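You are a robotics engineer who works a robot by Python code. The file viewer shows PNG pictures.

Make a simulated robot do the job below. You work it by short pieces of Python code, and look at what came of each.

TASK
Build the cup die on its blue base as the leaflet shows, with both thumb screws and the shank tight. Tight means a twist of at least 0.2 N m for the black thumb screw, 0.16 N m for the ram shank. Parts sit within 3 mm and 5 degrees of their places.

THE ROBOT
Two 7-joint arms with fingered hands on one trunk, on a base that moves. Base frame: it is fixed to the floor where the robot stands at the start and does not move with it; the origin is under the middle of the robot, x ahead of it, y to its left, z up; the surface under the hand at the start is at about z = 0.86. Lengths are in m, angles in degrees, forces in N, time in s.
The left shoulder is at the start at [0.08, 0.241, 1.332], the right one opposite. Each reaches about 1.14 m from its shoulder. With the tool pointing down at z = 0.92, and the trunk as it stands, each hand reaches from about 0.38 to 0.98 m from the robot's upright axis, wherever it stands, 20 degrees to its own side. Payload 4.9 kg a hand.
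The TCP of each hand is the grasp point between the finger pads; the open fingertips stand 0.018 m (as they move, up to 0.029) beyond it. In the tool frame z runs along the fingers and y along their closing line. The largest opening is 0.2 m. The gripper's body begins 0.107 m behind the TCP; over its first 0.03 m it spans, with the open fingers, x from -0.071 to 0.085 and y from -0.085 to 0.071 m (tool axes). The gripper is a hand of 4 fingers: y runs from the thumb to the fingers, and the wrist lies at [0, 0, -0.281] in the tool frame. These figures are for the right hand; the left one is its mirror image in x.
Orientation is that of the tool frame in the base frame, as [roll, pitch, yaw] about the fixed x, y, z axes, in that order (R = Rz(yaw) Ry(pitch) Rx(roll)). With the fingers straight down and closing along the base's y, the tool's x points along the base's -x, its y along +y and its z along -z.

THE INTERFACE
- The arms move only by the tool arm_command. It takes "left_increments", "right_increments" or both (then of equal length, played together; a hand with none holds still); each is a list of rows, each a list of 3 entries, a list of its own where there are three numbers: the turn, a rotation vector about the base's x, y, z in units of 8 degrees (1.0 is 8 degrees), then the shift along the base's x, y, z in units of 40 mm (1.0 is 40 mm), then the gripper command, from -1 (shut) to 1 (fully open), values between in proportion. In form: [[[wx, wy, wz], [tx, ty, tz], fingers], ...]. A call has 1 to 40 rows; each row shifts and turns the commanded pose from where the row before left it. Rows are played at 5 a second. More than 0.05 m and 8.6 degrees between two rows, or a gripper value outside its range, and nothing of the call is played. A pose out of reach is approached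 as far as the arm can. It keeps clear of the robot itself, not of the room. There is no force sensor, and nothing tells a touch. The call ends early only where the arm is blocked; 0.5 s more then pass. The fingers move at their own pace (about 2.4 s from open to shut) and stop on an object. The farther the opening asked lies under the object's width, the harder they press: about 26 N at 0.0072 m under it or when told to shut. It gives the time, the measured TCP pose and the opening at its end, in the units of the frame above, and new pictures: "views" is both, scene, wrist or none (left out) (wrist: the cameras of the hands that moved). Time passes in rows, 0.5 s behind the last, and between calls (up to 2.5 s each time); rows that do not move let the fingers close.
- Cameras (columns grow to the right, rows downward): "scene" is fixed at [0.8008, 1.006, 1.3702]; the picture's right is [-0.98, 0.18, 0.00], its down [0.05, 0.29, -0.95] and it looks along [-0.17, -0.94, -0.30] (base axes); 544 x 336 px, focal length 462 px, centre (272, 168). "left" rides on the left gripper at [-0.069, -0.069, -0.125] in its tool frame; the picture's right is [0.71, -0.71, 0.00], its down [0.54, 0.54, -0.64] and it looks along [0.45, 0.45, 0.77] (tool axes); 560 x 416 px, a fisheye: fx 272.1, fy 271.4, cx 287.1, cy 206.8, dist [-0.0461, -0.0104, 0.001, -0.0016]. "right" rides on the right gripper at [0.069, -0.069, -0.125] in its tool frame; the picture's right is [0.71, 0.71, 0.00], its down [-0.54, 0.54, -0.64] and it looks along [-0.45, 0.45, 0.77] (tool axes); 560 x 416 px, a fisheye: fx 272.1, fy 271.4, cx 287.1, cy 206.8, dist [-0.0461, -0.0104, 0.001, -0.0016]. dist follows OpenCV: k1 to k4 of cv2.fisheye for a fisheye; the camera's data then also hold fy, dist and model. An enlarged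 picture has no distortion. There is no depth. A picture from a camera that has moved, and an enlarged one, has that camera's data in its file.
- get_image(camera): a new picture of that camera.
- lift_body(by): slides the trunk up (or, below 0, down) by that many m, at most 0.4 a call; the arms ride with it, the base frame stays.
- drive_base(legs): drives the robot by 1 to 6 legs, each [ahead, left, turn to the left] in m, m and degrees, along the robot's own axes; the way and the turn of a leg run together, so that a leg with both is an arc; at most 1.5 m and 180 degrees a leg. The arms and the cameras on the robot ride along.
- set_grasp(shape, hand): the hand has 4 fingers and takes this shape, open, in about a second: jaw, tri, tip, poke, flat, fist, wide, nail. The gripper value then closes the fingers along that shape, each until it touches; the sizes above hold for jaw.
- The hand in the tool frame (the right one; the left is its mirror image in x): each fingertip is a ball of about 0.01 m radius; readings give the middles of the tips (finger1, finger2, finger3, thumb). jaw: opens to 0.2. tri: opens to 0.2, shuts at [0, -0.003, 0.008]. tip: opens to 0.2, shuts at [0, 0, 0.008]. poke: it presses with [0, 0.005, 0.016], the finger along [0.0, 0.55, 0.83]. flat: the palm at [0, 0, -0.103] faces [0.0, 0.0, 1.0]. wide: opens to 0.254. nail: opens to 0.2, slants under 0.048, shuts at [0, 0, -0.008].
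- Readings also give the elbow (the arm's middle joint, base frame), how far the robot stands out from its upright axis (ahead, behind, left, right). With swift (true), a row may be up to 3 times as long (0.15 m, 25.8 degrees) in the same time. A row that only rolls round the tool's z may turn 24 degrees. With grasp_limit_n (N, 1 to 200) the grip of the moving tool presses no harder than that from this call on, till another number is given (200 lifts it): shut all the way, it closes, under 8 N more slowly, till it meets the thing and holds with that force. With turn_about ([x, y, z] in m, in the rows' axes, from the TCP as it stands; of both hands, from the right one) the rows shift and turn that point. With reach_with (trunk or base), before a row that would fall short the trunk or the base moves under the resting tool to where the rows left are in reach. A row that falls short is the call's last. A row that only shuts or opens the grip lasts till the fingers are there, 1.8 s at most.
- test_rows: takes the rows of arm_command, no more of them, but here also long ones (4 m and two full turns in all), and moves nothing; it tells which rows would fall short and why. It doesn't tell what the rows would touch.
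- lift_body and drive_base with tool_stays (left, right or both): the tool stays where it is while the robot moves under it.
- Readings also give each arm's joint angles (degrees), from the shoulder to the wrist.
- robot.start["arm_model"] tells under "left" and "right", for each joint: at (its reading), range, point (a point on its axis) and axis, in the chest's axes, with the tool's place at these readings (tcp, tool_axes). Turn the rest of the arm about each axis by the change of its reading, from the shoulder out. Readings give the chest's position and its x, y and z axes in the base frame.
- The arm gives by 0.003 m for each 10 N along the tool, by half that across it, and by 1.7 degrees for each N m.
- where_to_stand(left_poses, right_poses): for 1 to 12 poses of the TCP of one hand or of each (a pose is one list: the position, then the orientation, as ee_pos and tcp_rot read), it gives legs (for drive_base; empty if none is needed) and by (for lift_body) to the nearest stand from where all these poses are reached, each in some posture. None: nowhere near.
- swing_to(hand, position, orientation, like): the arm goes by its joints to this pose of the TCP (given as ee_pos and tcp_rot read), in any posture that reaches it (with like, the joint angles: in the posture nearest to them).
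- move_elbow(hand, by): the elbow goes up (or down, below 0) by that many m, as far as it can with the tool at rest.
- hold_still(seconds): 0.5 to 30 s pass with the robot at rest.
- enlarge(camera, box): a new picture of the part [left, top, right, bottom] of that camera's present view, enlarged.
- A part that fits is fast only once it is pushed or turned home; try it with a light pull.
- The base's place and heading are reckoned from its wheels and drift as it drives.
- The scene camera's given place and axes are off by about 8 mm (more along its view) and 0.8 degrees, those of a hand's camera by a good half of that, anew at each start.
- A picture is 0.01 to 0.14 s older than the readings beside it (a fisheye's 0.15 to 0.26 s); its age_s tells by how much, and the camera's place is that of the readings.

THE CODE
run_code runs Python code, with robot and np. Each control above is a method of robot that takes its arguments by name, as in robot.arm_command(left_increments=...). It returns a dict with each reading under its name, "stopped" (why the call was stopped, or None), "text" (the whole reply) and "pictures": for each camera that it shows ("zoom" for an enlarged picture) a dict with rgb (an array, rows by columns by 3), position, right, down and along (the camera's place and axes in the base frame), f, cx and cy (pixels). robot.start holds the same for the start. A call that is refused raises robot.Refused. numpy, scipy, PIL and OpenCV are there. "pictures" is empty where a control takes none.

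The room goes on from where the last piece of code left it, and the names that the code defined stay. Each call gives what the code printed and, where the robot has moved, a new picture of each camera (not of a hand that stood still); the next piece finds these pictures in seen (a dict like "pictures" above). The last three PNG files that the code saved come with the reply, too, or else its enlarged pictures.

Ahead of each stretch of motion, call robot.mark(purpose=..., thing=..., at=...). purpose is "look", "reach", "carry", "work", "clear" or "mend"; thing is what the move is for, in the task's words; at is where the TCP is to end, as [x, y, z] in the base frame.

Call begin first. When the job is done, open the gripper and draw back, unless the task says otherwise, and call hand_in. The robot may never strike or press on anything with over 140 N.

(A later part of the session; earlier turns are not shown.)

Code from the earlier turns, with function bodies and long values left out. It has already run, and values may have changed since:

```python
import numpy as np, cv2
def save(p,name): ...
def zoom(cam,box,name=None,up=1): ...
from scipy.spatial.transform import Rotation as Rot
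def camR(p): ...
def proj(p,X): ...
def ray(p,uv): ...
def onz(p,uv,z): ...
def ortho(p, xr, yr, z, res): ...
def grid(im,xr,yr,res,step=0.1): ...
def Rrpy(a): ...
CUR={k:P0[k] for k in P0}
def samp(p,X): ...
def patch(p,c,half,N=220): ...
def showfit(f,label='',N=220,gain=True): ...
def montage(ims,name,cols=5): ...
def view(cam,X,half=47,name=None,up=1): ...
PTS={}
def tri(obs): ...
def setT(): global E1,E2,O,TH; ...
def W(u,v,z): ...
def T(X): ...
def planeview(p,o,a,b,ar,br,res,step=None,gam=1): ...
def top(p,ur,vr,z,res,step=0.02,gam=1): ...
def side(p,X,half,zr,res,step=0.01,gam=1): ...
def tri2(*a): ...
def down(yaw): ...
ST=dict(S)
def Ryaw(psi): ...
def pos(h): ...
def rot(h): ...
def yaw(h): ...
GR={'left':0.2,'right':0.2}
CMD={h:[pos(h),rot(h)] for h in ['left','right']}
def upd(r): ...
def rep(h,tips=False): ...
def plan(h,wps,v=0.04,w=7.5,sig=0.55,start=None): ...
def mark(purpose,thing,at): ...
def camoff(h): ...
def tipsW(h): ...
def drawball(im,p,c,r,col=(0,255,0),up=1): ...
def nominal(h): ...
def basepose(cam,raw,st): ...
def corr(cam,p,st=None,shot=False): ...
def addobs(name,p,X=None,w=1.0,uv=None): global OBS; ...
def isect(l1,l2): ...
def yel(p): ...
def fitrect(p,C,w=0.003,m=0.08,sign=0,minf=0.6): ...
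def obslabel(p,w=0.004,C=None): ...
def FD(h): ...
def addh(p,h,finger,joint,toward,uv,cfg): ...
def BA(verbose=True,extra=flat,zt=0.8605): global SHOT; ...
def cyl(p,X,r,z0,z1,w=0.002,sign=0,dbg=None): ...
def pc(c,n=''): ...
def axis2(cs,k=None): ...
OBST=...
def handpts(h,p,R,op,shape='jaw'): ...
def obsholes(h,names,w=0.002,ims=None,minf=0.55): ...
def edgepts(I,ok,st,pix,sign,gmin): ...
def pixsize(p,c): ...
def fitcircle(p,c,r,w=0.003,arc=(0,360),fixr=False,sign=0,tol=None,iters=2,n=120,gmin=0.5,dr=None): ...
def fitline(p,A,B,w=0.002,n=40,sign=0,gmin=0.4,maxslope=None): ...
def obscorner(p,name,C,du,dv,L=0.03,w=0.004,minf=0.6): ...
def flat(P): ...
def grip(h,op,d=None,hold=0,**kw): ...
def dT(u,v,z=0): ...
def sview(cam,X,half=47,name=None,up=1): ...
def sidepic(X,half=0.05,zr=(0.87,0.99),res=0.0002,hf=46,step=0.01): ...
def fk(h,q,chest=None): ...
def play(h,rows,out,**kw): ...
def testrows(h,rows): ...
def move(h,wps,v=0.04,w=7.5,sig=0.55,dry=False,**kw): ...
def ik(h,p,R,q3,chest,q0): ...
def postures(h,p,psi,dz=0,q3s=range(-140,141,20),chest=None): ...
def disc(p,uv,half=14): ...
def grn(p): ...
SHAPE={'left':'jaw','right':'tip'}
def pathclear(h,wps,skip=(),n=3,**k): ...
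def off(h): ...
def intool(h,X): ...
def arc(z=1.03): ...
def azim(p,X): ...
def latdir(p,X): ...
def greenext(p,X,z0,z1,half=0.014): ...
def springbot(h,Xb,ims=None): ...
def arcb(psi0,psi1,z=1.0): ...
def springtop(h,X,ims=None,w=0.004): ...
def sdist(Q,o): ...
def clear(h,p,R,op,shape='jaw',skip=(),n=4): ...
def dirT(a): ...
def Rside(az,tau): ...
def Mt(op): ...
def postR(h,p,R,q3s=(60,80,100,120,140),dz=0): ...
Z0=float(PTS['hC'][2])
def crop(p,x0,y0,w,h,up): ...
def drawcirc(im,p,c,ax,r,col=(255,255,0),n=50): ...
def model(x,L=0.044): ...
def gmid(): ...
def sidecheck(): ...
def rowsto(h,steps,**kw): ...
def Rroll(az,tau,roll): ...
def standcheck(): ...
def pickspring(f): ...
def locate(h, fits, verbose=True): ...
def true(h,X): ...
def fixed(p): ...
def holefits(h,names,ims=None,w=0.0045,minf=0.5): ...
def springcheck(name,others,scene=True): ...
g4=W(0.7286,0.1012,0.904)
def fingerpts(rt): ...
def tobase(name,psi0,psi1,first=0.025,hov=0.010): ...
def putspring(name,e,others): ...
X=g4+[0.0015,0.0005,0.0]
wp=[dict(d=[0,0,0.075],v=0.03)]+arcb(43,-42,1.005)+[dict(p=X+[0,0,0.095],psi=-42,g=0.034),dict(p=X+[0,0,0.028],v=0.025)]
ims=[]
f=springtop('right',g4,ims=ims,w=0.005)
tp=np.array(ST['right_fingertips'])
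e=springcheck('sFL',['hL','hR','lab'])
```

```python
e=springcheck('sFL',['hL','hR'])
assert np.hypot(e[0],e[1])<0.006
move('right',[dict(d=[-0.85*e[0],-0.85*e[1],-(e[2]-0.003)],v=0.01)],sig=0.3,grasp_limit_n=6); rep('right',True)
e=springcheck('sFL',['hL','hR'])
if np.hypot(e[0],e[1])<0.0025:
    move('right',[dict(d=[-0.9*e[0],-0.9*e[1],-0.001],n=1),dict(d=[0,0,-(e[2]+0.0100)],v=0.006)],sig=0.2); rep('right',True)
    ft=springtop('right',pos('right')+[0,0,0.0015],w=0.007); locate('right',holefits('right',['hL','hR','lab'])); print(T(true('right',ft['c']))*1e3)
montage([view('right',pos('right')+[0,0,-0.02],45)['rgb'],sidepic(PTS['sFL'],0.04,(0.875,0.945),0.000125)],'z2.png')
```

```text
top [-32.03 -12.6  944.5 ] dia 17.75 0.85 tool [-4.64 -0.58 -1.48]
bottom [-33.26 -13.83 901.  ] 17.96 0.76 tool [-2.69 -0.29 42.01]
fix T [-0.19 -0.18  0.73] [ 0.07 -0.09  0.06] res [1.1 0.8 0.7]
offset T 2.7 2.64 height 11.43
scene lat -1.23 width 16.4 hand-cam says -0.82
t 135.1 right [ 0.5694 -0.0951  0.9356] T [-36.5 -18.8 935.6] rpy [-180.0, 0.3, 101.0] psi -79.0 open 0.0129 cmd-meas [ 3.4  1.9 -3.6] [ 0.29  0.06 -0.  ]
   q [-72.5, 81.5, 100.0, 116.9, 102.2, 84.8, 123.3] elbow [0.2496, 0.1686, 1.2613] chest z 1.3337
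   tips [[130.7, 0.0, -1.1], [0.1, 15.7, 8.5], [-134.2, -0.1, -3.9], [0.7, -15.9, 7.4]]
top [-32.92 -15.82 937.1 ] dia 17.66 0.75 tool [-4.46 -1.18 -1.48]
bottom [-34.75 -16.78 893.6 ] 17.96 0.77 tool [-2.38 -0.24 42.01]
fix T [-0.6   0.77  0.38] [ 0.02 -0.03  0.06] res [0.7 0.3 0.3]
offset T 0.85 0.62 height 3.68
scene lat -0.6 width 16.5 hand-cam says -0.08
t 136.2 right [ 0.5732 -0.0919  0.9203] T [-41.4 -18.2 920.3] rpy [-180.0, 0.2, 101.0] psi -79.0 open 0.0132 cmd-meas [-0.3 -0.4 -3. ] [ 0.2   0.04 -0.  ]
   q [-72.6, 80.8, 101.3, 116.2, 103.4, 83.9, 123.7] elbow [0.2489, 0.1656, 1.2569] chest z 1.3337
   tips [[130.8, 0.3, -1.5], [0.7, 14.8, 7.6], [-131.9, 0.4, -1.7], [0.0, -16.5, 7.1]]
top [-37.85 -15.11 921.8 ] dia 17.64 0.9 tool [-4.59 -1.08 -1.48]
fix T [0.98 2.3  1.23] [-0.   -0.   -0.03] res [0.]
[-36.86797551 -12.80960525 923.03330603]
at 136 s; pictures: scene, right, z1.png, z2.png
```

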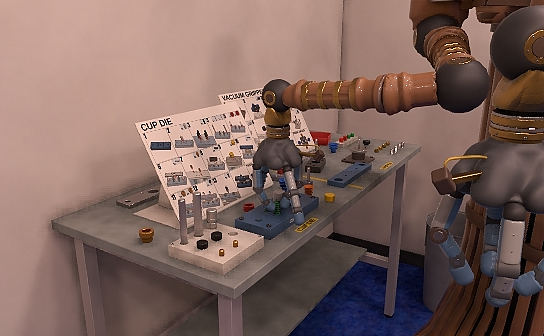

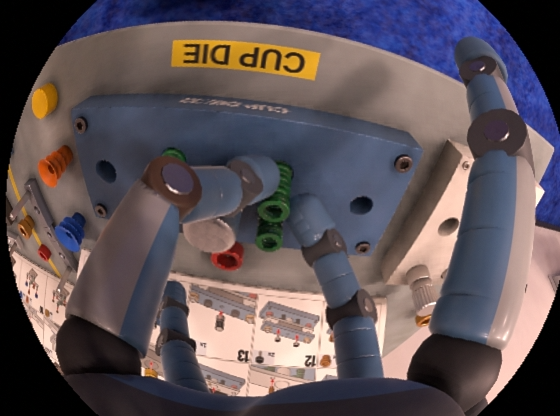

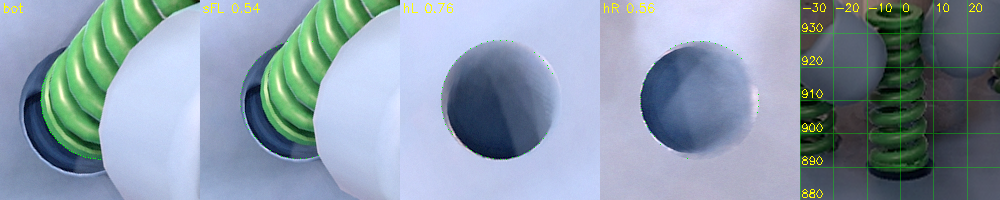

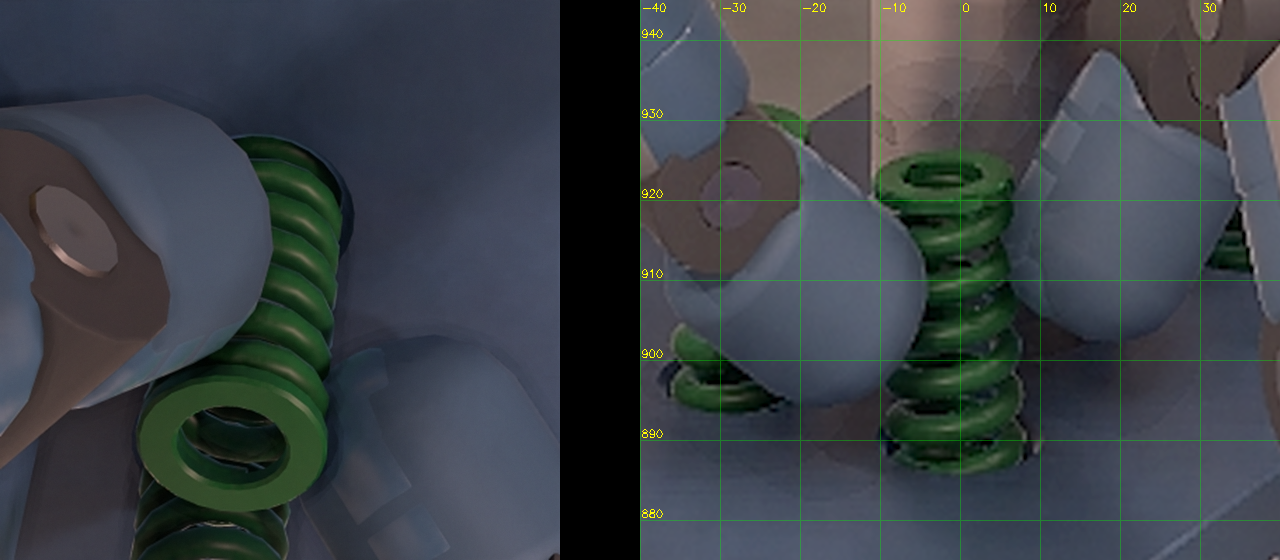

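```python
mark('clear','green spring',pos('right')+[0,0,0.08])
grip('right',0.028); OBST['sFL']=('c',-.036,-.0165,.009,.9225)
move('right',[dict(d=[0,0,0.06],v=0.03),dict(p=W(-0.06,-0.01,1.035),psi=-70)])
upd(robot.set_grasp(shape='jaw',hand='right')); SHAPE['right']='jaw'; GR['right']=0.2; rep('right')
CUR['right']=robot.get_image(camera='right')['pictures']['right']
locate('right',holefits('right',['hL','hR','lab'])); ims=[]
for k in ['sFL','sFR','sBL','sBR']:
    p=fixed(view('right',np.r_[PTS[k][:2],0.9225],30)); f=fitcircle(p,np.r_[PTS[k][:2],0.9225],0.0087,0.004,dr=0.0005)
    if f: print(k,((T(f['c'])-T(PTS[k]))*1e3).round(1),round(f['r']*2e3,2),round(f['frac'],2))
print([(psi,clear('right',W(-.246,.075,0.992),psi,0.036,'jaw',['thick'],1)[0][:2]) for psi in range(-110,110,15)])
postures('right',W(-.246,.075,0.992),-80,q3s=(70,100,130)); postures('right',W(-.296,.075,1.08),-80,q3s=(70,100,130)); postures('right',W(.1,0,1.0),-80,q3s=(70,100,130))
save(cv2.resize(view('scene',PTS['hC']+[0,0,0.02],45)['rgb'],None,fx=1.6,fy=1.6),'z1.png')
```

```text
t 140.0 right [ 0.5891 -0.0839  1.0382] T [ -58.2  -12.2 1038.2] rpy [-179.9, 0.0, 110.0] psi -70.0 open 0.1896 cmd-meas [ 2.9 -0.2 -3.2] [ 0.03 -0.09  0.  ]
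   q [-71.5, 88.0, 90.5, 115.7, 92.1, 90.5, 115.8] elbow [0.26, 0.1724, 1.3157] chest z 1.3341
fix T [ 0.5   0.08 -0.29] [ 0.02  0.04 -0.07] res [0.7 1.1 0.7 0.5 1.1]
sFL [-0.2 -0.3 32.2] 17.86 0.91
sFR [ 0.3 -0.2 32.2] 17.83 0.97
sBL [-0.  -0.4 32.2] 17.86 1.0
sBR [-0.6 -0.5 32.2] 17.87 1.0
[(-110, (0.1, 'thin')), (-95, (11.2, 'thin')), (-80, (9.6, 'thin')), (-65, (-1.8, 'thin')), (-50, (-11.6, 'thin')), (-35, (-11.4, 'thin')), (-20, (0.1, 'thin')), (-5, (11.2, 'thin')), (10, (9.6, 'thin')), (25, (-1.8, 'thin')), (40, (-11.6, 'thin')), (55, (-11.4, 'thin')), (70, (0.1, 'thin')), (85, (11.2, 'thin')), (100, (9.6, 'thin'))]
   [-50, 71, 70, 72, 115, 102, 154] el [0.38, 0.07, 1.2]
   [-52, 91, 100, 72, 86, 81, 150] el [0.38, 0.09, 1.33]
   [-44, 108, 130, 72, 56, 61, 157] el [0.41, 0.04, 1.45]
   [-47, 81, 70, 60, 108, 103, 160] el [0.41, 0.06, 1.28]
   [-48, 98, 100, 60, 79, 85, 159] el [0.4, 0.07, 1.39]
   [-41, 111, 130, 60, 49, 70, 166] el [0.42, 0.02, 1.47]
   [-66, 93, 100, 134, 95, 81, 102] el [0.3, 0.15, 1.35]
at 140 s; pictures: scene, right, z1.png
```

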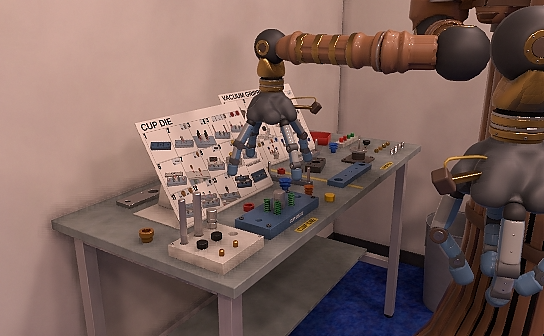

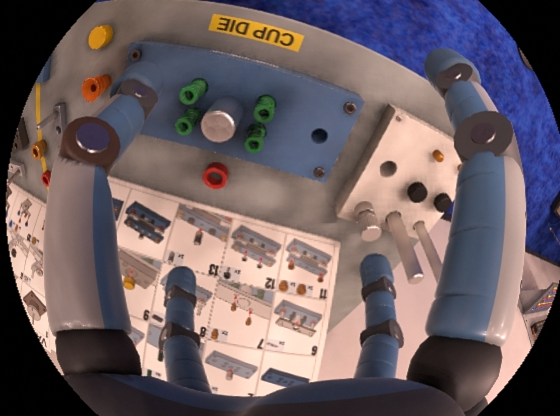

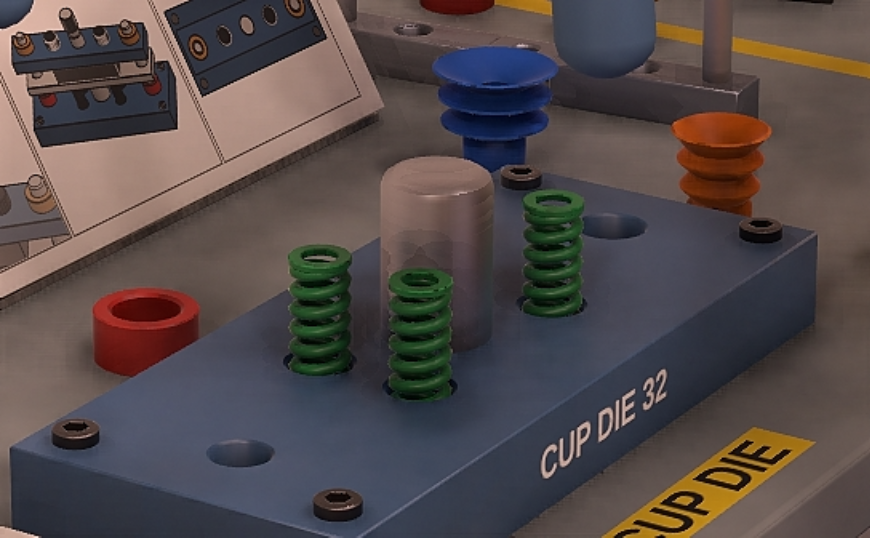

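```python
Pk=W(-.246,.075,0.996)
wp=[dict(p=Pk+[0.002,0,0.05],psi=-88,g=0.038),dict(p=Pk+[0.002,0,0.024],v=0.02)]
pathclear('right',wp); mark('reach','thick guide pillar',Pk+[0,0,-0.005]); move('right',wp); rep('right',True)
def pillar(h,X,r,zs,zh,ims,w=0.003):
    ph=fixed(view(h,np.r_[X[:2],np.mean(zh)],50)); ch=cyl(ph,X,r,zh[0],zh[1],w,dbg=ims); pc(ch,'hand')
    ps=view('scene',np.r_[X[:2],np.mean(zs)],45); cs=cyl(ps,X,r,zs[0],zs[1],w,dbg=ims); pc(cs,'scene'); return ch,cs
ims=[]; ch,cs=pillar('right',Pk,0.010,(0.90,0.985),(0.90,0.975),ims)
p=view('right',Pk,35); f=fitcircle(p,Pk,0.0082,0.004); print(T(f['c'])*1e3,f['r']*2e3,f['frac'],intool('right',f['c'])); ims.append(showfit(f,'',260))
print('axis',T(np.r_[axis2([ch,cs],0),0])*1e3,T(np.r_[axis2([ch,cs],1),0])*1e3)
ims.append(side(view('scene',Pk,45),Pk,0.02,(0.97,1.02),0.00019,0.005)); montage(ims,'z1.png')
```

```text
clear [(12.8, 'thick', 'th'), (19.6, 'thin', 'f1'), (68.6, 'shank', 'th')]
t 143.2 right [ 0.7829 -0.0101  1.0239] T [-245.3   77.1 1023.9] rpy [-180.0, -0.1, 92.1] psi -87.9 open 0.0407 cmd-meas [ 1.   2.  -3.9] [-0.1 -0.  -0.1]
   q [-53.7, 87.8, 90.5, 74.7, 92.3, 88.8, 156.8] elbow [0.379, 0.0912, 1.3186] chest z 1.3332
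   tips [[25.7, -0.2, 6.9], [-1.1, 26.2, 7.3], [-24.9, 0.0, 6.4], [-0.2, -30.5, 8.4]]
hand lat [-0.4  -0.28] dia [19.81 19.79] dDist 0.94 frac [0.75, 0.9] a_T [ 1.   -0.02]
scene lat [1.05 0.92] dia [19.83 19.82] dDist 8.87 frac [1.0, 0.97] a_T [ 0.68 -0.74]
[-246.21342031   74.9328287   996.        ] 16.265195846337637 0.775 [ 2.14 -0.86 27.9 ]
axis [-246.43226204   73.17442203    0.        ] [-246.30864863   73.46558577    0.        ]
at 143 s; pictures: scene, right, z1.png
```

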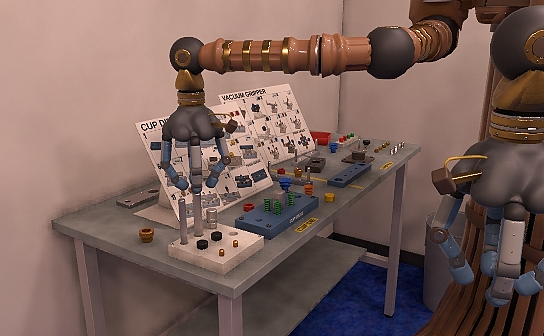

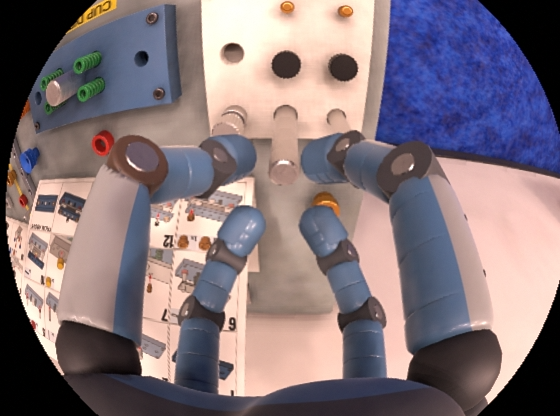

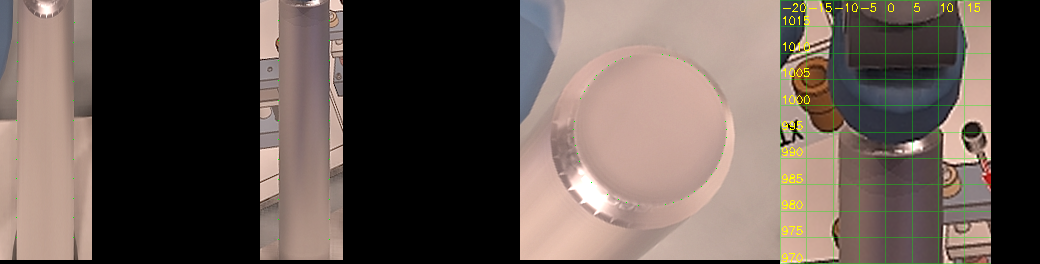

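```python
d=f['c']-pos('right'); move('right',[dict(d=[d[0],d[1],-0.008],g=0.042,n=2),dict(d=[0,0,0.9915-pos('right')[2]+0.008],v=0.015)],grasp_limit_n=15); rep('right',True)
def topcheck(h,X,r,ims=None,w=0.004,dr=None):
    p=view(h,X,35); f=fitcircle(p,X,r,w,dr=dr or 0.05*r); print('top',(T(f['c'])*1e3).round(2),'dia',round(f['r']*2e3,2),round(f['frac'],2),'tool',intool(h,f['c']))
    if ims is not None: ims.append(showfit(f,'',260))
    return f
ims=[]; f=topcheck('right',f['c'],0.0081,ims); e=intool('right',f['c']); assert f['frac']>0.5 and np.hypot(*e[:2])<4
dd=None if np.hypot(*e[:2])<1.5 else (f['c']-pos('right'))*[1,1,0]
grip('right',0.008,dd); rep('right',True); f=topcheck('right',f['c'],0.0081,ims)
ims.append(cv2.resize(view('right',pos('right')+[0,0,-0.02],50)['rgb'],(400,400))); montage(ims,'z1.png')
```

```text
t 144.6 right [ 0.7808 -0.008   0.9898] T [-245.4   74.1  989.8] rpy [-180.0, 0.1, 92.2] psi -87.8 open 0.0417 cmd-meas [ 2.1  2.  -2.2] [ 0.1  0.  -0.2]
   q [-53.9, 85.8, 92.1, 74.3, 93.8, 86.6, 157.2] elbow [0.3745, 0.0936, 1.2978] chest z 1.3332
   tips [[30.6, 0.2, 8.7], [0.2, 30.7, 8.3], [-30.1, -0.6, 7.6], [0.5, -31.0, 7.1]]
top [-244.9    72.44  996.  ] dia 15.74 0.9 tool [ 0.88 -1.52 -6.2 ]
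t 146.6 right [ 0.7798 -0.0066  0.9903] T [-245.7   72.4  990.3] rpy [179.9, 0.1, 92.2] psi -87.8 open 0.0154 cmd-meas [ 1.6  1.4 -2.7] [ 0.1  0.1 -0.2]
   q [-54.1, 85.8, 92.2, 74.5, 93.8, 86.6, 157.2] elbow [0.3739, 0.0958, 1.298] chest z 1.3332
   tips [[16.6, 0.3, 8.4], [-0.1, 17.5, 7.7], [-15.9, -1.8, 8.1], [0.8, -16.4, 7.6]]
top [-247.19   73.21  996.  ] dia 16.54 0.93 tool [ 0.49  1.62 -5.7 ]
at 147 s; pictures: scene, right, z1.png
```

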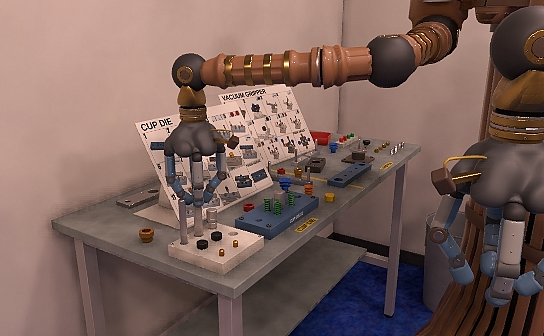

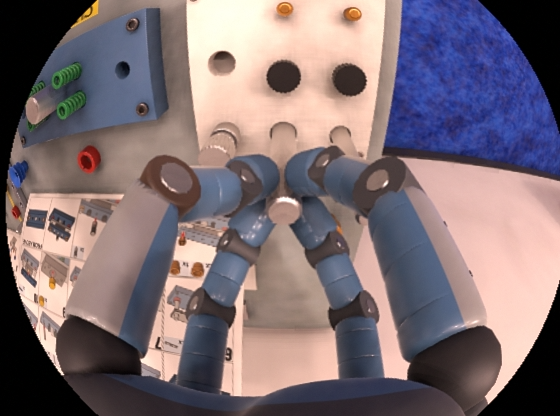

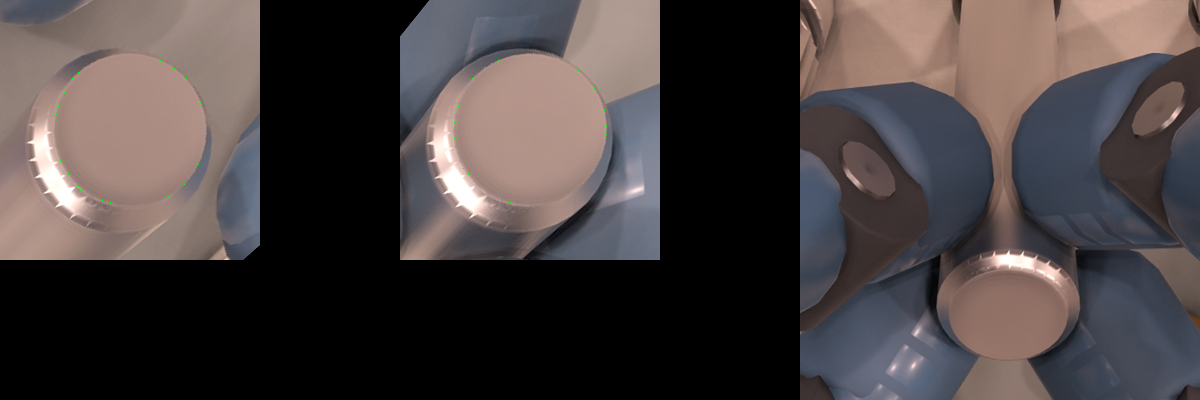

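```python
del OBST['thick']; H=PTS['hR']
X=np.r_[H[:2],1.033]+[0.0015,0,0]
wp=[dict(d=[0,0,0.045],v=0.018),dict(d=[0,0,0.06],v=0.03),dict(p=np.r_[X[:2],1.095],psi=-60,v=0.04),dict(p=X,v=0.018)]
pathclear('right',wp); mark('carry','thick guide pillar',np.r_[H[:2],0.992]); move('right',wp); rep('right',True)
def pillarcheck(name,r,L,others,top=0.0057):
    h='right'; H=PTS[name]; ims=[]; locate(h,holefits(h,[name]+others,ims)); c=true(h,pos(h)); zb=c[2]+top-L
    X=np.r_[c[:2],zb+0.03]; ph=fixed(view(h,np.r_[X[:2],zb+0.04],45)); ch=cyl(ph,X,r,zb+0.006,zb+0.06,0.0035,dbg=ims); pc(ch,'hand')
    ps=view('scene',np.r_[X[:2],zb+0.04],45); cs=cyl(ps,X,r,max(zb+0.004,Z0+0.004),zb+0.085,0.0035,dbg=ims); pc(cs,'scene')
    def at(c_,z): return dict(c_,lat=np.array([np.interp(z,c_['z'],c_['lat']) if c_['z'][0]<=z<=c_['z'][1] else c_['lat'][0]+(c_['lat'][1]-c_['lat'][0])*(z-c_['z'][0])/(c_['z'][1]-c_['z'][0])]))
    b=axis2([at(ch,zb),at(cs,zb)]); t=axis2([at(ch,zb+0.1),at(cs,zb+0.1)]); e=np.r_[b,zb]-H; tl=np.r_[(t-b)/0.1,0]
    print('bottom offset T',round(e@E1*1e3,2),round(e@E2*1e3,2),'height',round(e[2]*1e3,1),'tilt T deg',np.degrees([tl@E1,tl@E2]).round(2))
    ims.append(side(ps,H,0.02,(0.88,0.93),0.00019,0.005,0.8)); montage(ims,'z1.png',7); return e,tl
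e,tl=pillarcheck('hR',0.010,0.131,['hL','lab'])
```

```text
clear [(12.0, 'thin', 'f2'), (46.9, 'shank', 'f3'), (74.7, 'scrB', 'th')]
t 151.5 right [ 0.4889 -0.2069  1.0356] T [1.0000e+02 1.0000e-01 1.0356e+03] rpy [179.9, -0.1, 119.9] psi -60.1 open 0.015 cmd-meas [ 1.7  0.3 -2.6] [-0.14  0.04  0.1 ]
   q [-67.4, 90.2, 92.2, 135.1, 91.7, 88.3, 82.3] elbow [0.2896, 0.157, 1.3292] chest z 1.3303
   tips [[16.6, 0.3, 8.4], [-0.1, 17.5, 7.7], [-15.9, -1.8, 8.1], [0.8, -16.4, 7.6]]
fix T [ 0.16 -0.29  2.36] [ 0.02 -0.    0.09] res [0.  0.2 0.1 0.2]
hand lat [-0.59 -0.98] dia [19.28 19.7 ] dDist 2.46 frac [0.68, 0.85] a_T [0.9  0.45]
scene lat [-1.66 -0.88] dia [20.04 19.87] dDist 2.55 frac [1.0, 0.95] a_T [ 0.49 -0.87]
bottom offset T -0.71 1.04 height 22.4 tilt T deg [-0.11 -0.7 ]
at 152 s; pictures: scene, right, z1.png
```

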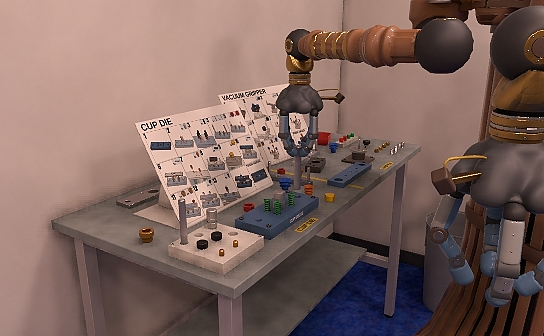

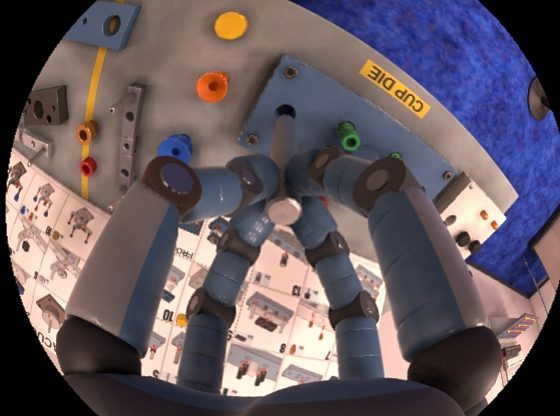

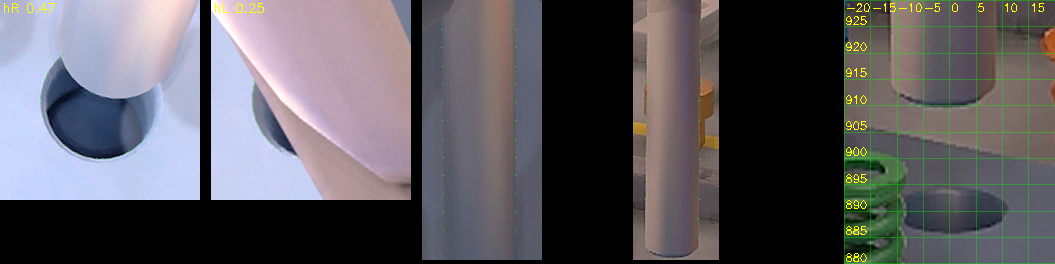

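```python
def align(h,e,tl,lever,dz,k=0.8,v=0.012):
    Q=Rot.from_rotvec(np.cross(tl,[0,0,1.])*k); arm=np.array([0,0,lever])
    d=np.array([-e[0]*k,-e[1]*k,dz])+Q.apply(arm)-arm
    move(h,[dict(d=d,R=Q.as_matrix()@CMD[h][1],v=v,n=1)],sig=0.4 if abs(dz)>0.003 else 0.2); rep(h)
align('right',e,tl,0.125,-(e[2]-0.005)); e,tl=pillarcheck('hR',0.010,0.1305,['hL','lab'])
```

```text
t 152.4 right [ 0.4881 -0.2079  1.0177] T [1.0130e+02 2.0000e-01 1.0177e+03] rpy [179.7, -0.4, 119.9] psi -60.1 open 0.015 cmd-meas [ 2.2  0.5 -2.1] [-0.05  0.4   0.1 ]
   q [-66.8, 88.2, 94.8, 134.9, 95.0, 88.4, 81.8] elbow [0.294, 0.1545, 1.3176] chest z 1.3339
fix T [0.15 0.86 2.94] [ 0.02 -0.01  0.04] res [0.1 0.3 0.2 0.2]
hand lat [-1.82 -1.68] dia [19.58 19.77] dDist 1.55 frac [0.23, 0.7] a_T [0.89 0.45]
scene lat [-0.99 -0.21] dia [20.03 19.98] dDist -0.13 frac [0.95, 1.0] a_T [ 0.49 -0.87]
bottom offset T -0.28 1.07 height 5.6 tilt T deg [ 0.38 -0.43]
at 152 s; pictures: scene, right, z1.png
```

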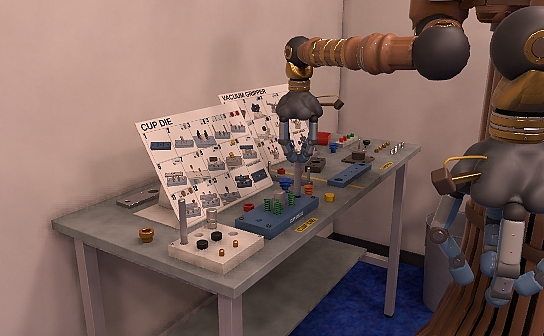

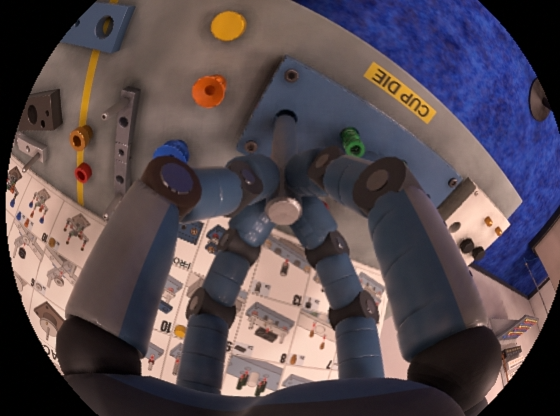

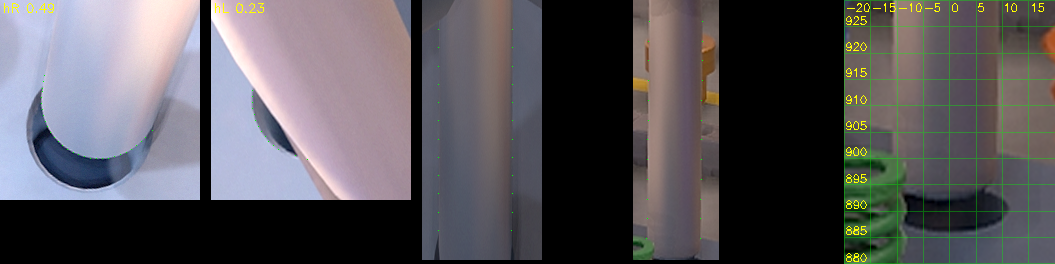

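```python
move('right',[dict(d=[-e[0],-e[1],-0.003],n=1),dict(d=[0,0,-0.0246],v=0.006)],sig=0.3); rep('right',True)
def topz(X,zr,half=0.02): return side(view('scene',np.r_[X[:2],np.mean(zr)],45),X,half,zr,0.00016,0.005,0.8)
locate('right',holefits('right',['lab'])); print(T(true('right',pos('right')))*1e3)
montage([topz(H,(0.88,0.93)),topz(H,(0.965,1.015))],'z1.png')
```

```text
t 153.9 right [ 0.487  -0.2076  0.9918] T [ 1.018e+02 -8.000e-01  9.918e+02] rpy [179.7, -0.4, 119.9] psi -60.1 open 0.0149 cmd-meas [ 2.4  0.7 -3.8] [-0.05  0.4   0.1 ]
   q [-66.9, 86.7, 98.2, 134.6, 98.5, 87.0, 81.9] elbow [0.2918, 0.1514, 1.3045] chest z 1.3339
   tips [[16.6, 0.3, 8.4], [-0.1, 17.5, 7.7], [-16.0, -0.3, 7.7], [0.8, -16.4, 7.6]]
fix T [-0.17 -0.02  2.29] [ 0.02 -0.01  0.06] res [0.  0.2 0.1 0.2]
[ 1.01658460e+02 -7.82864952e-01  9.94086756e+02]
at 154 s; pictures: scene, right, z1.png
```

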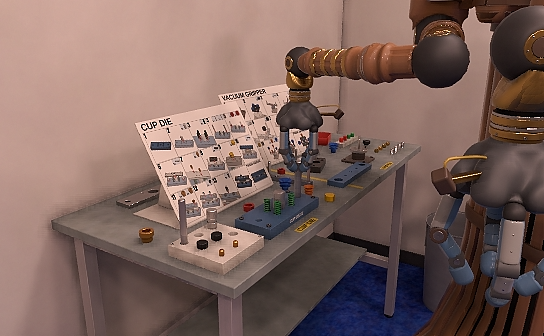

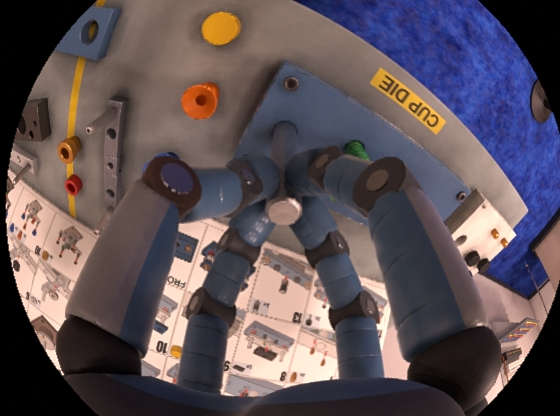

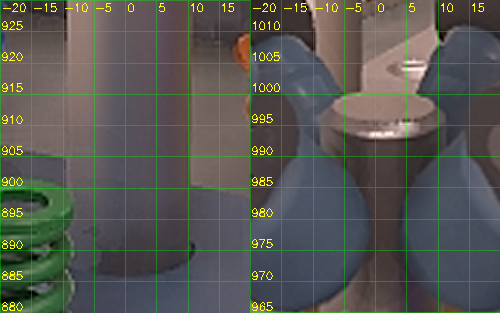

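```python
mark('work','thick guide pillar',pos('right'))
A0=topz(H,(0.965,1.015))
move('right',[dict(d=[0,0,-0.007],v=0.0035)],sig=0.3); rep('right',True); A1=topz(H,(0.965,1.015))
montage([A0,A1],'z1.png')
```

```text
t 155.0 right [ 0.4869 -0.2065  0.9904] T [101.1  -1.6 990.4] rpy [179.7, -0.4, 119.9] psi -60.1 open 0.0151 cmd-meas [ 2.5 -0.4 -9.4] [-0.05  0.4   0.1 ]
   q [-66.8, 86.6, 98.4, 134.4, 98.8, 86.9, 82.0] elbow [0.2953, 0.1537, 1.3045] chest z 1.3345
   tips [[16.6, 0.3, 8.4], [-0.1, 17.5, 7.7], [-16.0, -0.3, 7.7], [0.0, -15.3, 7.6]]
at 155 s; pictures: scene, z1.png
```

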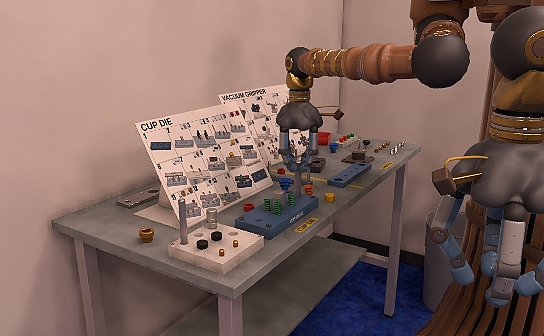

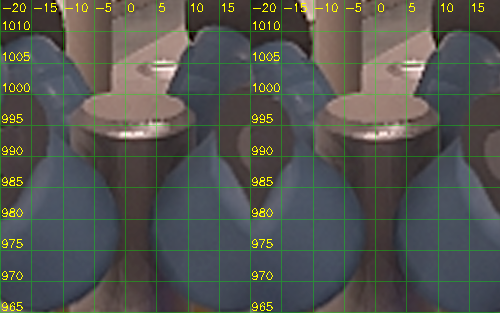

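```python
move('right',[dict(d=[0,0,0.013],v=0.0045)],sig=0.3); rep('right',True); A2=topz(H,(0.965,1.015))
montage([A1,A2],'z1.png')
```

```text
t 156.1 right [ 0.4864 -0.2069  0.9962] T [101.7  -1.7 996.2] rpy [179.8, -0.3, 120.0] psi -60.0 open 0.0152 cmd-meas [ 3.   0.  -2.2] [0.09 0.36 0.  ]
   q [-67.0, 87.2, 97.6, 134.7, 97.7, 87.1, 81.9] elbow [0.2926, 0.1538, 1.3087] chest z 1.3355
   tips [[16.6, 0.3, 8.4], [-0.1, 17.5, 7.7], [-16.0, -0.3, 7.7], [0.4, -15.4, 7.1]]
at 156 s; pictures: scene, right, z1.png
```

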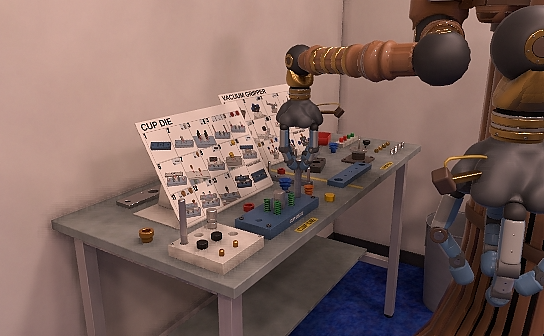

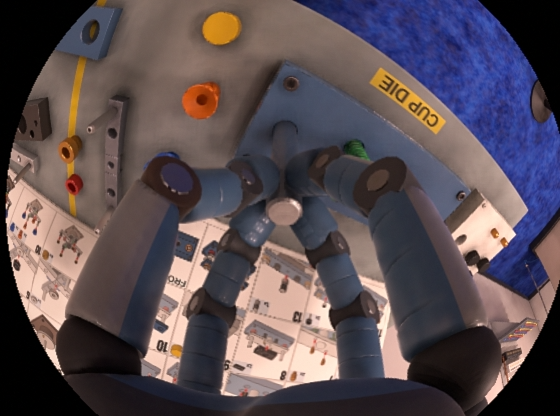

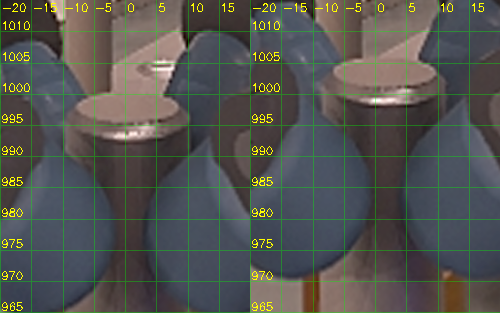

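```python
move('right',[dict(d=[0,0,-0.0085],v=0.005)],sig=0.3)
mark('clear','thick guide pillar',pos('right')+[0,0,0.05]); grip('right',0.038); OBST['pilR']=('c',.1,0,.010,.998)
Pk=W(-.2965,.0745,0.996)
wp=[dict(d=[0,0,0.058],v=0.025),dict(p=Pk+[0.002,0.001,0.052],psi=-55,v=0.045),dict(p=Pk+[0.002,0.001,0.021],v=0.02)]
pathclear('right',wp); mark('reach','thin guide pillar',Pk+[0,0,-0.005]); move('right',wp); rep('right',True)
ims=[]; ch,cs=pillar('right',Pk,0.008,(0.90,0.98),(0.90,0.975),ims); f=topcheck('right',Pk,0.0064,ims,dr=0.0006)
ims.append(topz(H,(0.965,1.015))); montage(ims,'z1.png')
```

```text
clear [(8.1, 'pilR', 'th'), (12.0, 'thin', 'th'), (59.0, 'sBR', 'f2')]
t 161.4 right [0.8172 0.0295 1.02  ] T [-297.6   74.6 1020. ] rpy [-179.9, 0.3, 125.0] psi -55.0 open 0.038 cmd-meas [ 1.2  0.3 -3. ] [0.3  0.09 0.  ]
   q [-49.8, 88.7, 91.9, 62.0, 90.1, 87.4, 132.7] elbow [0.3991, 0.0716, 1.3217] chest z 1.3325
   tips [[28.8, 0.2, 7.7], [-0.3, 28.5, 7.7], [-28.8, -0.6, 7.9], [-0.2, -29.1, 7.5]]
hand lat [1.15 1.49] dia [15.83 15.86] dDist 0.91 frac [0.85, 0.68] a_T [0.86 0.51]
scene lat [1.15 1.06] dia [15.97 15.79] dDist 7.43 frac [0.95, 0.97] a_T [ 0.7  -0.71]
top [-294.25   73.87  996.  ] dia 11.82 0.7 tool [ 0.17 -3.42 24.01]
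at 161 s; pictures: scene, right, z1.png
```

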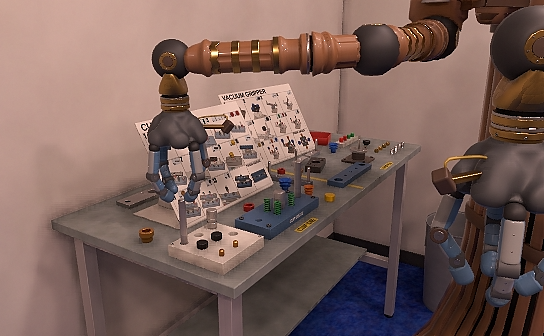

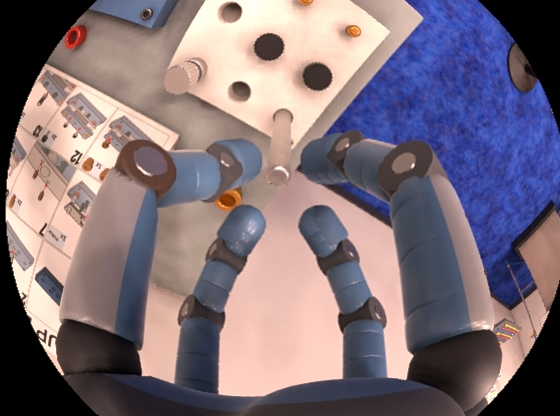

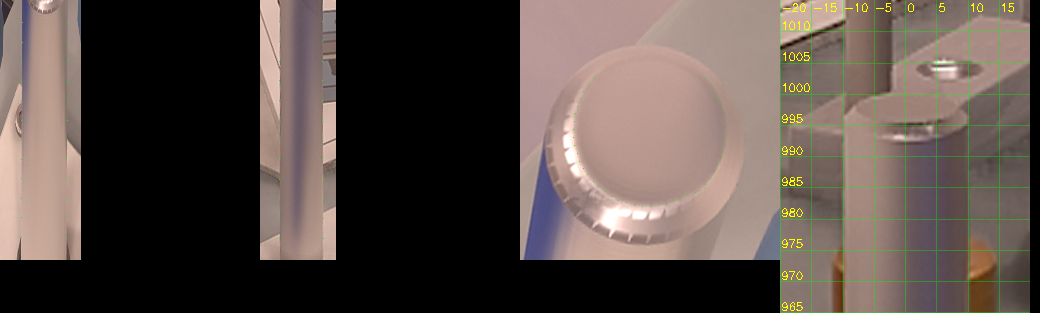

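```python
c=W(-.2947,.0742,0.996); d=c-pos('right'); move('right',[dict(d=[d[0],d[1],-0.006],n=1),dict(d=[0,0,0.991-pos('right')[2]+0.006],v=0.015)]); rep('right')
def scaled(f,r,k=0.8):
    s=r/f['r']; return f['p']['position']+(f['c']-f['p']['position'])*(1+k*(s-1)) if 0.965<s<1.035 else f['c']
ims=[]; f=topcheck('right',c,0.006,ims,dr=0.0004); c=scaled(f,0.00595); e=intool('right',c); print(e); assert f['frac']>0.5 and np.hypot(*e[:2])<4
dd=None if np.hypot(*e[:2])<1.3 else (c-pos('right'))*[1,1,0]
grip('right',0.004,dd); rep('right',True); f=topcheck('right',f['c'],0.006,ims,dr=0.0004)
ims.append(cv2.resize(view('right',pos('right')+[0,0,-0.02],50)['rgb'],(400,400))); montage(ims,'z1.png')
```

```text
t 162.7 right [0.8142 0.0282 0.9886] T [-294.6   73.3  988.6] rpy [-179.9, 0.2, 125.1] psi -54.9 open 0.038 cmd-meas [ 1.8 -0.3 -0.6] [ 0.22  0.03 -0.1 ]
   q [-49.8, 86.8, 93.2, 62.2, 91.3, 85.4, 132.4] elbow [0.397, 0.0735, 1.3062] chest z 1.3325
top [-294.49   72.33  996.  ] dia 12.01 0.74 tool [ 0.92 -0.33 -7.4 ]
[ 1.4  -0.78 -8.16]
t 165.3 right [0.813  0.028  0.9904] T [-293.6   72.6  990.4] rpy [-179.9, 0.2, 125.1] psi -54.9 open 0.0101 cmd-meas [ 1.6  0.6 -2.4] [ 0.22  0.03 -0.1 ]
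   q [-50.2, 86.9, 93.2, 62.7, 91.3, 85.4, 132.3] elbow [0.4001, 0.0743, 1.3076] chest z 1.3325
   tips [[14.9, -0.2, 8.1], [-0.1, 16.6, 8.9], [-14.9, 0.0, 7.9], [0.4, -13.5, 8.4]]
top [-295.44   73.44  996.  ] dia 12.4 0.83 tool [-0.49  1.92 -5.6 ]
at 165 s; pictures: scene, right, z1.png
```

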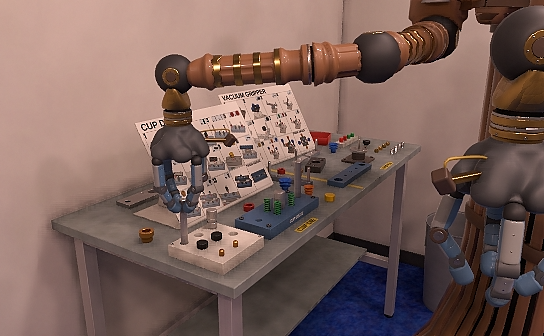

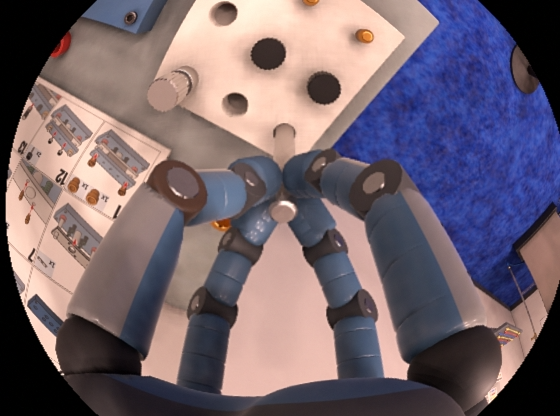

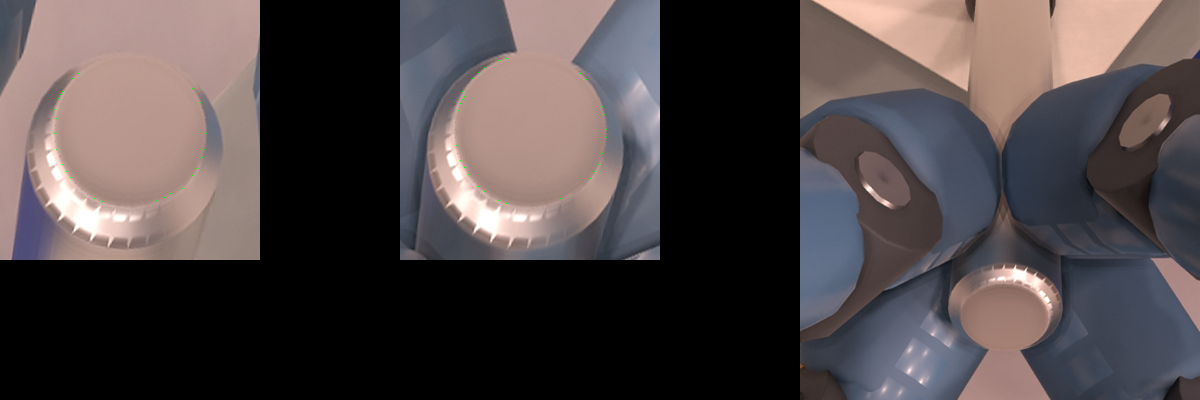

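```python
del OBST['thin']; H=PTS['hL']
X=np.r_[H[:2],1.019]+[0.0015,0,0]
wp=[dict(d=[0,0,0.04],v=0.018),dict(d=[0,0,0.05],v=0.03),dict(p=np.r_[X[:2],1.078],psi=-58,v=0.035),dict(p=X,v=0.018)]
pathclear('right',wp); mark('carry','thin guide pillar',np.r_[H[:2],0.988]); move('right',wp); rep('right',True)
e,tl=pillarcheck('hL',0.008,0.130,['hR','lab'],top=0.009)
```

```text
clear [(68.3, 'shank', 'th'), (74.1, 'scrA', 'f1'), (82.9, 'scrB', 'th')]
t 168.7 right [ 0.6278 -0.0634  1.0237] T [ -99.7    1.6 1023.7] rpy [-179.8, 0.3, 122.2] psi -57.8 open 0.0101 cmd-meas [ 0.8  1.5 -4.7] [ 0.36 -0.01 -0.2 ]
   q [-69.2, 89.0, 92.6, 108.3, 91.7, 87.6, 108.7] elbow [0.2781, 0.1612, 1.3233] chest z 1.3311
   tips [[14.9, -0.2, 8.1], [-0.1, 16.6, 8.9], [-13.9, 0.4, 8.4], [0.4, -13.5, 8.4]]
fix T [ 0.15 -0.68  1.58] [-0.    0.02  0.05] res [0.  0.1 0.1]
hand lat [-0.22 -0.69] dia [15.96 15.89] dDist 0.43 frac [1.0, 0.97] a_T [0.88 0.47]
scene lat [-0.05 -0.46] dia [16.03 15.81] dDist 5.60 frac [1.0, 0.93] a_T [ 0.56 -0.83]
bottom offset T 0.63 0.83 height 14.0 tilt T deg [-0.55 -0.03]
at 169 s; pictures: scene, right, z1.png
```

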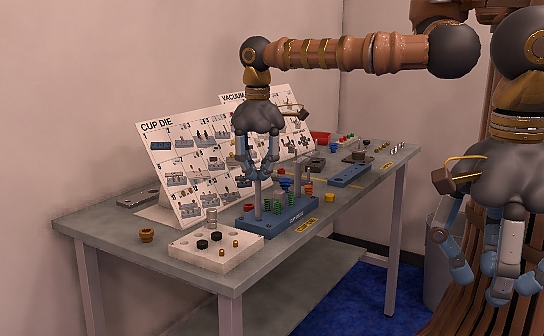

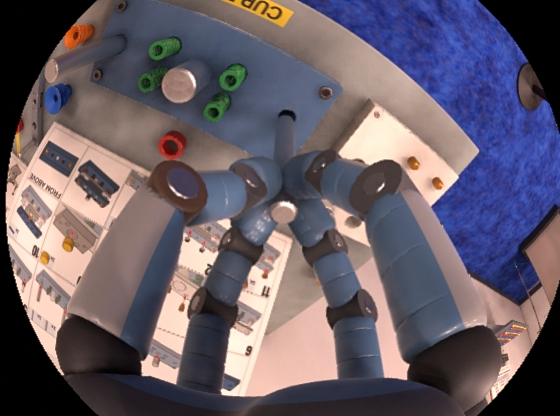

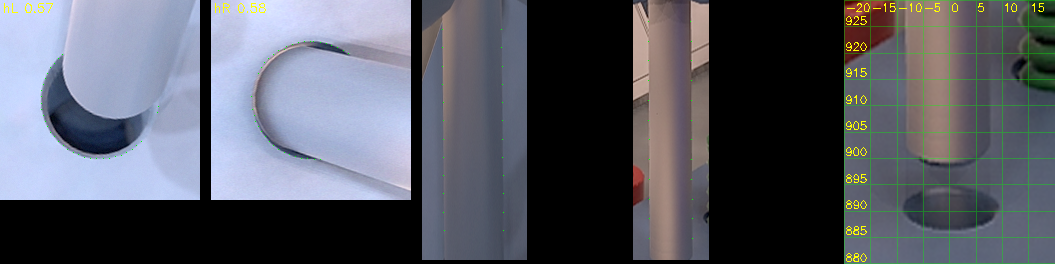

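```python
align('right',e,tl,0.123,-0.0075,k=0.7); e,tl=pillarcheck('hL',0.008,0.130,['hR','lab'],top=0.0062)
assert np.hypot(e[0],e[1])<0.0018
move('right',[dict(d=[-0.8*e[0],-0.8*e[1],-0.002],n=1),dict(d=[0,0,-(e[2]+0.0225)],v=0.006)],sig=0.3); rep('right',True)
montage([topz(H,(0.88,0.93)),topz(H,(0.965,1.015))],'z2.png')
```

```text
t 169.5 right [ 0.627  -0.0624  1.0144] T [-9.9900e+01  4.0000e-01  1.0144e+03] rpy [179.6, 0.2, 122.1] psi -57.9 open 0.0101 cmd-meas [ 0.9  0.6 -2.9] [ 0.25  0.19 -0.1 ]
   q [-69.3, 88.7, 93.3, 108.7, 92.9, 87.0, 108.4] elbow [0.2789, 0.1634, 1.3186] chest z 1.3311
fix T [ 0.49 -0.88  3.07] [0.01 0.02 0.11] res [0.3 0.2 0.4]
hand lat [-1.46 -1.42] dia [15.84 15.83] dDist 0.99 frac [1.0, 0.78] a_T [0.88 0.48]
scene lat [-1.84 -1.88] dia [15.98 15.9 ] dDist 3.89 frac [1.0, 0.97] a_T [ 0.56 -0.83]
bottom offset T -1.15 0.22 height 3.4 tilt T deg [0.02 0.05]
t 171.1 right [ 0.6248 -0.0626  0.9914] T [-98.2  -1.1 991.4] rpy [179.6, 0.3, 122.3] psi -57.7 open 0.0101 cmd-meas [ 2.4  0.3 -7.8] [ 0.34  0.25 -0.3 ]
   q [-69.4, 87.2, 95.4, 108.5, 95.0, 85.4, 108.3] elbow [0.274, 0.1607, 1.3068] chest z 1.3311
   tips [[14.9, -0.2, 8.1], [-0.8, 14.9, 8.2], [-13.9, 0.4, 8.4], [0.4, -13.5, 8.4]]
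at 171 s; pictures: scene, right, z1.png, z2.png
```

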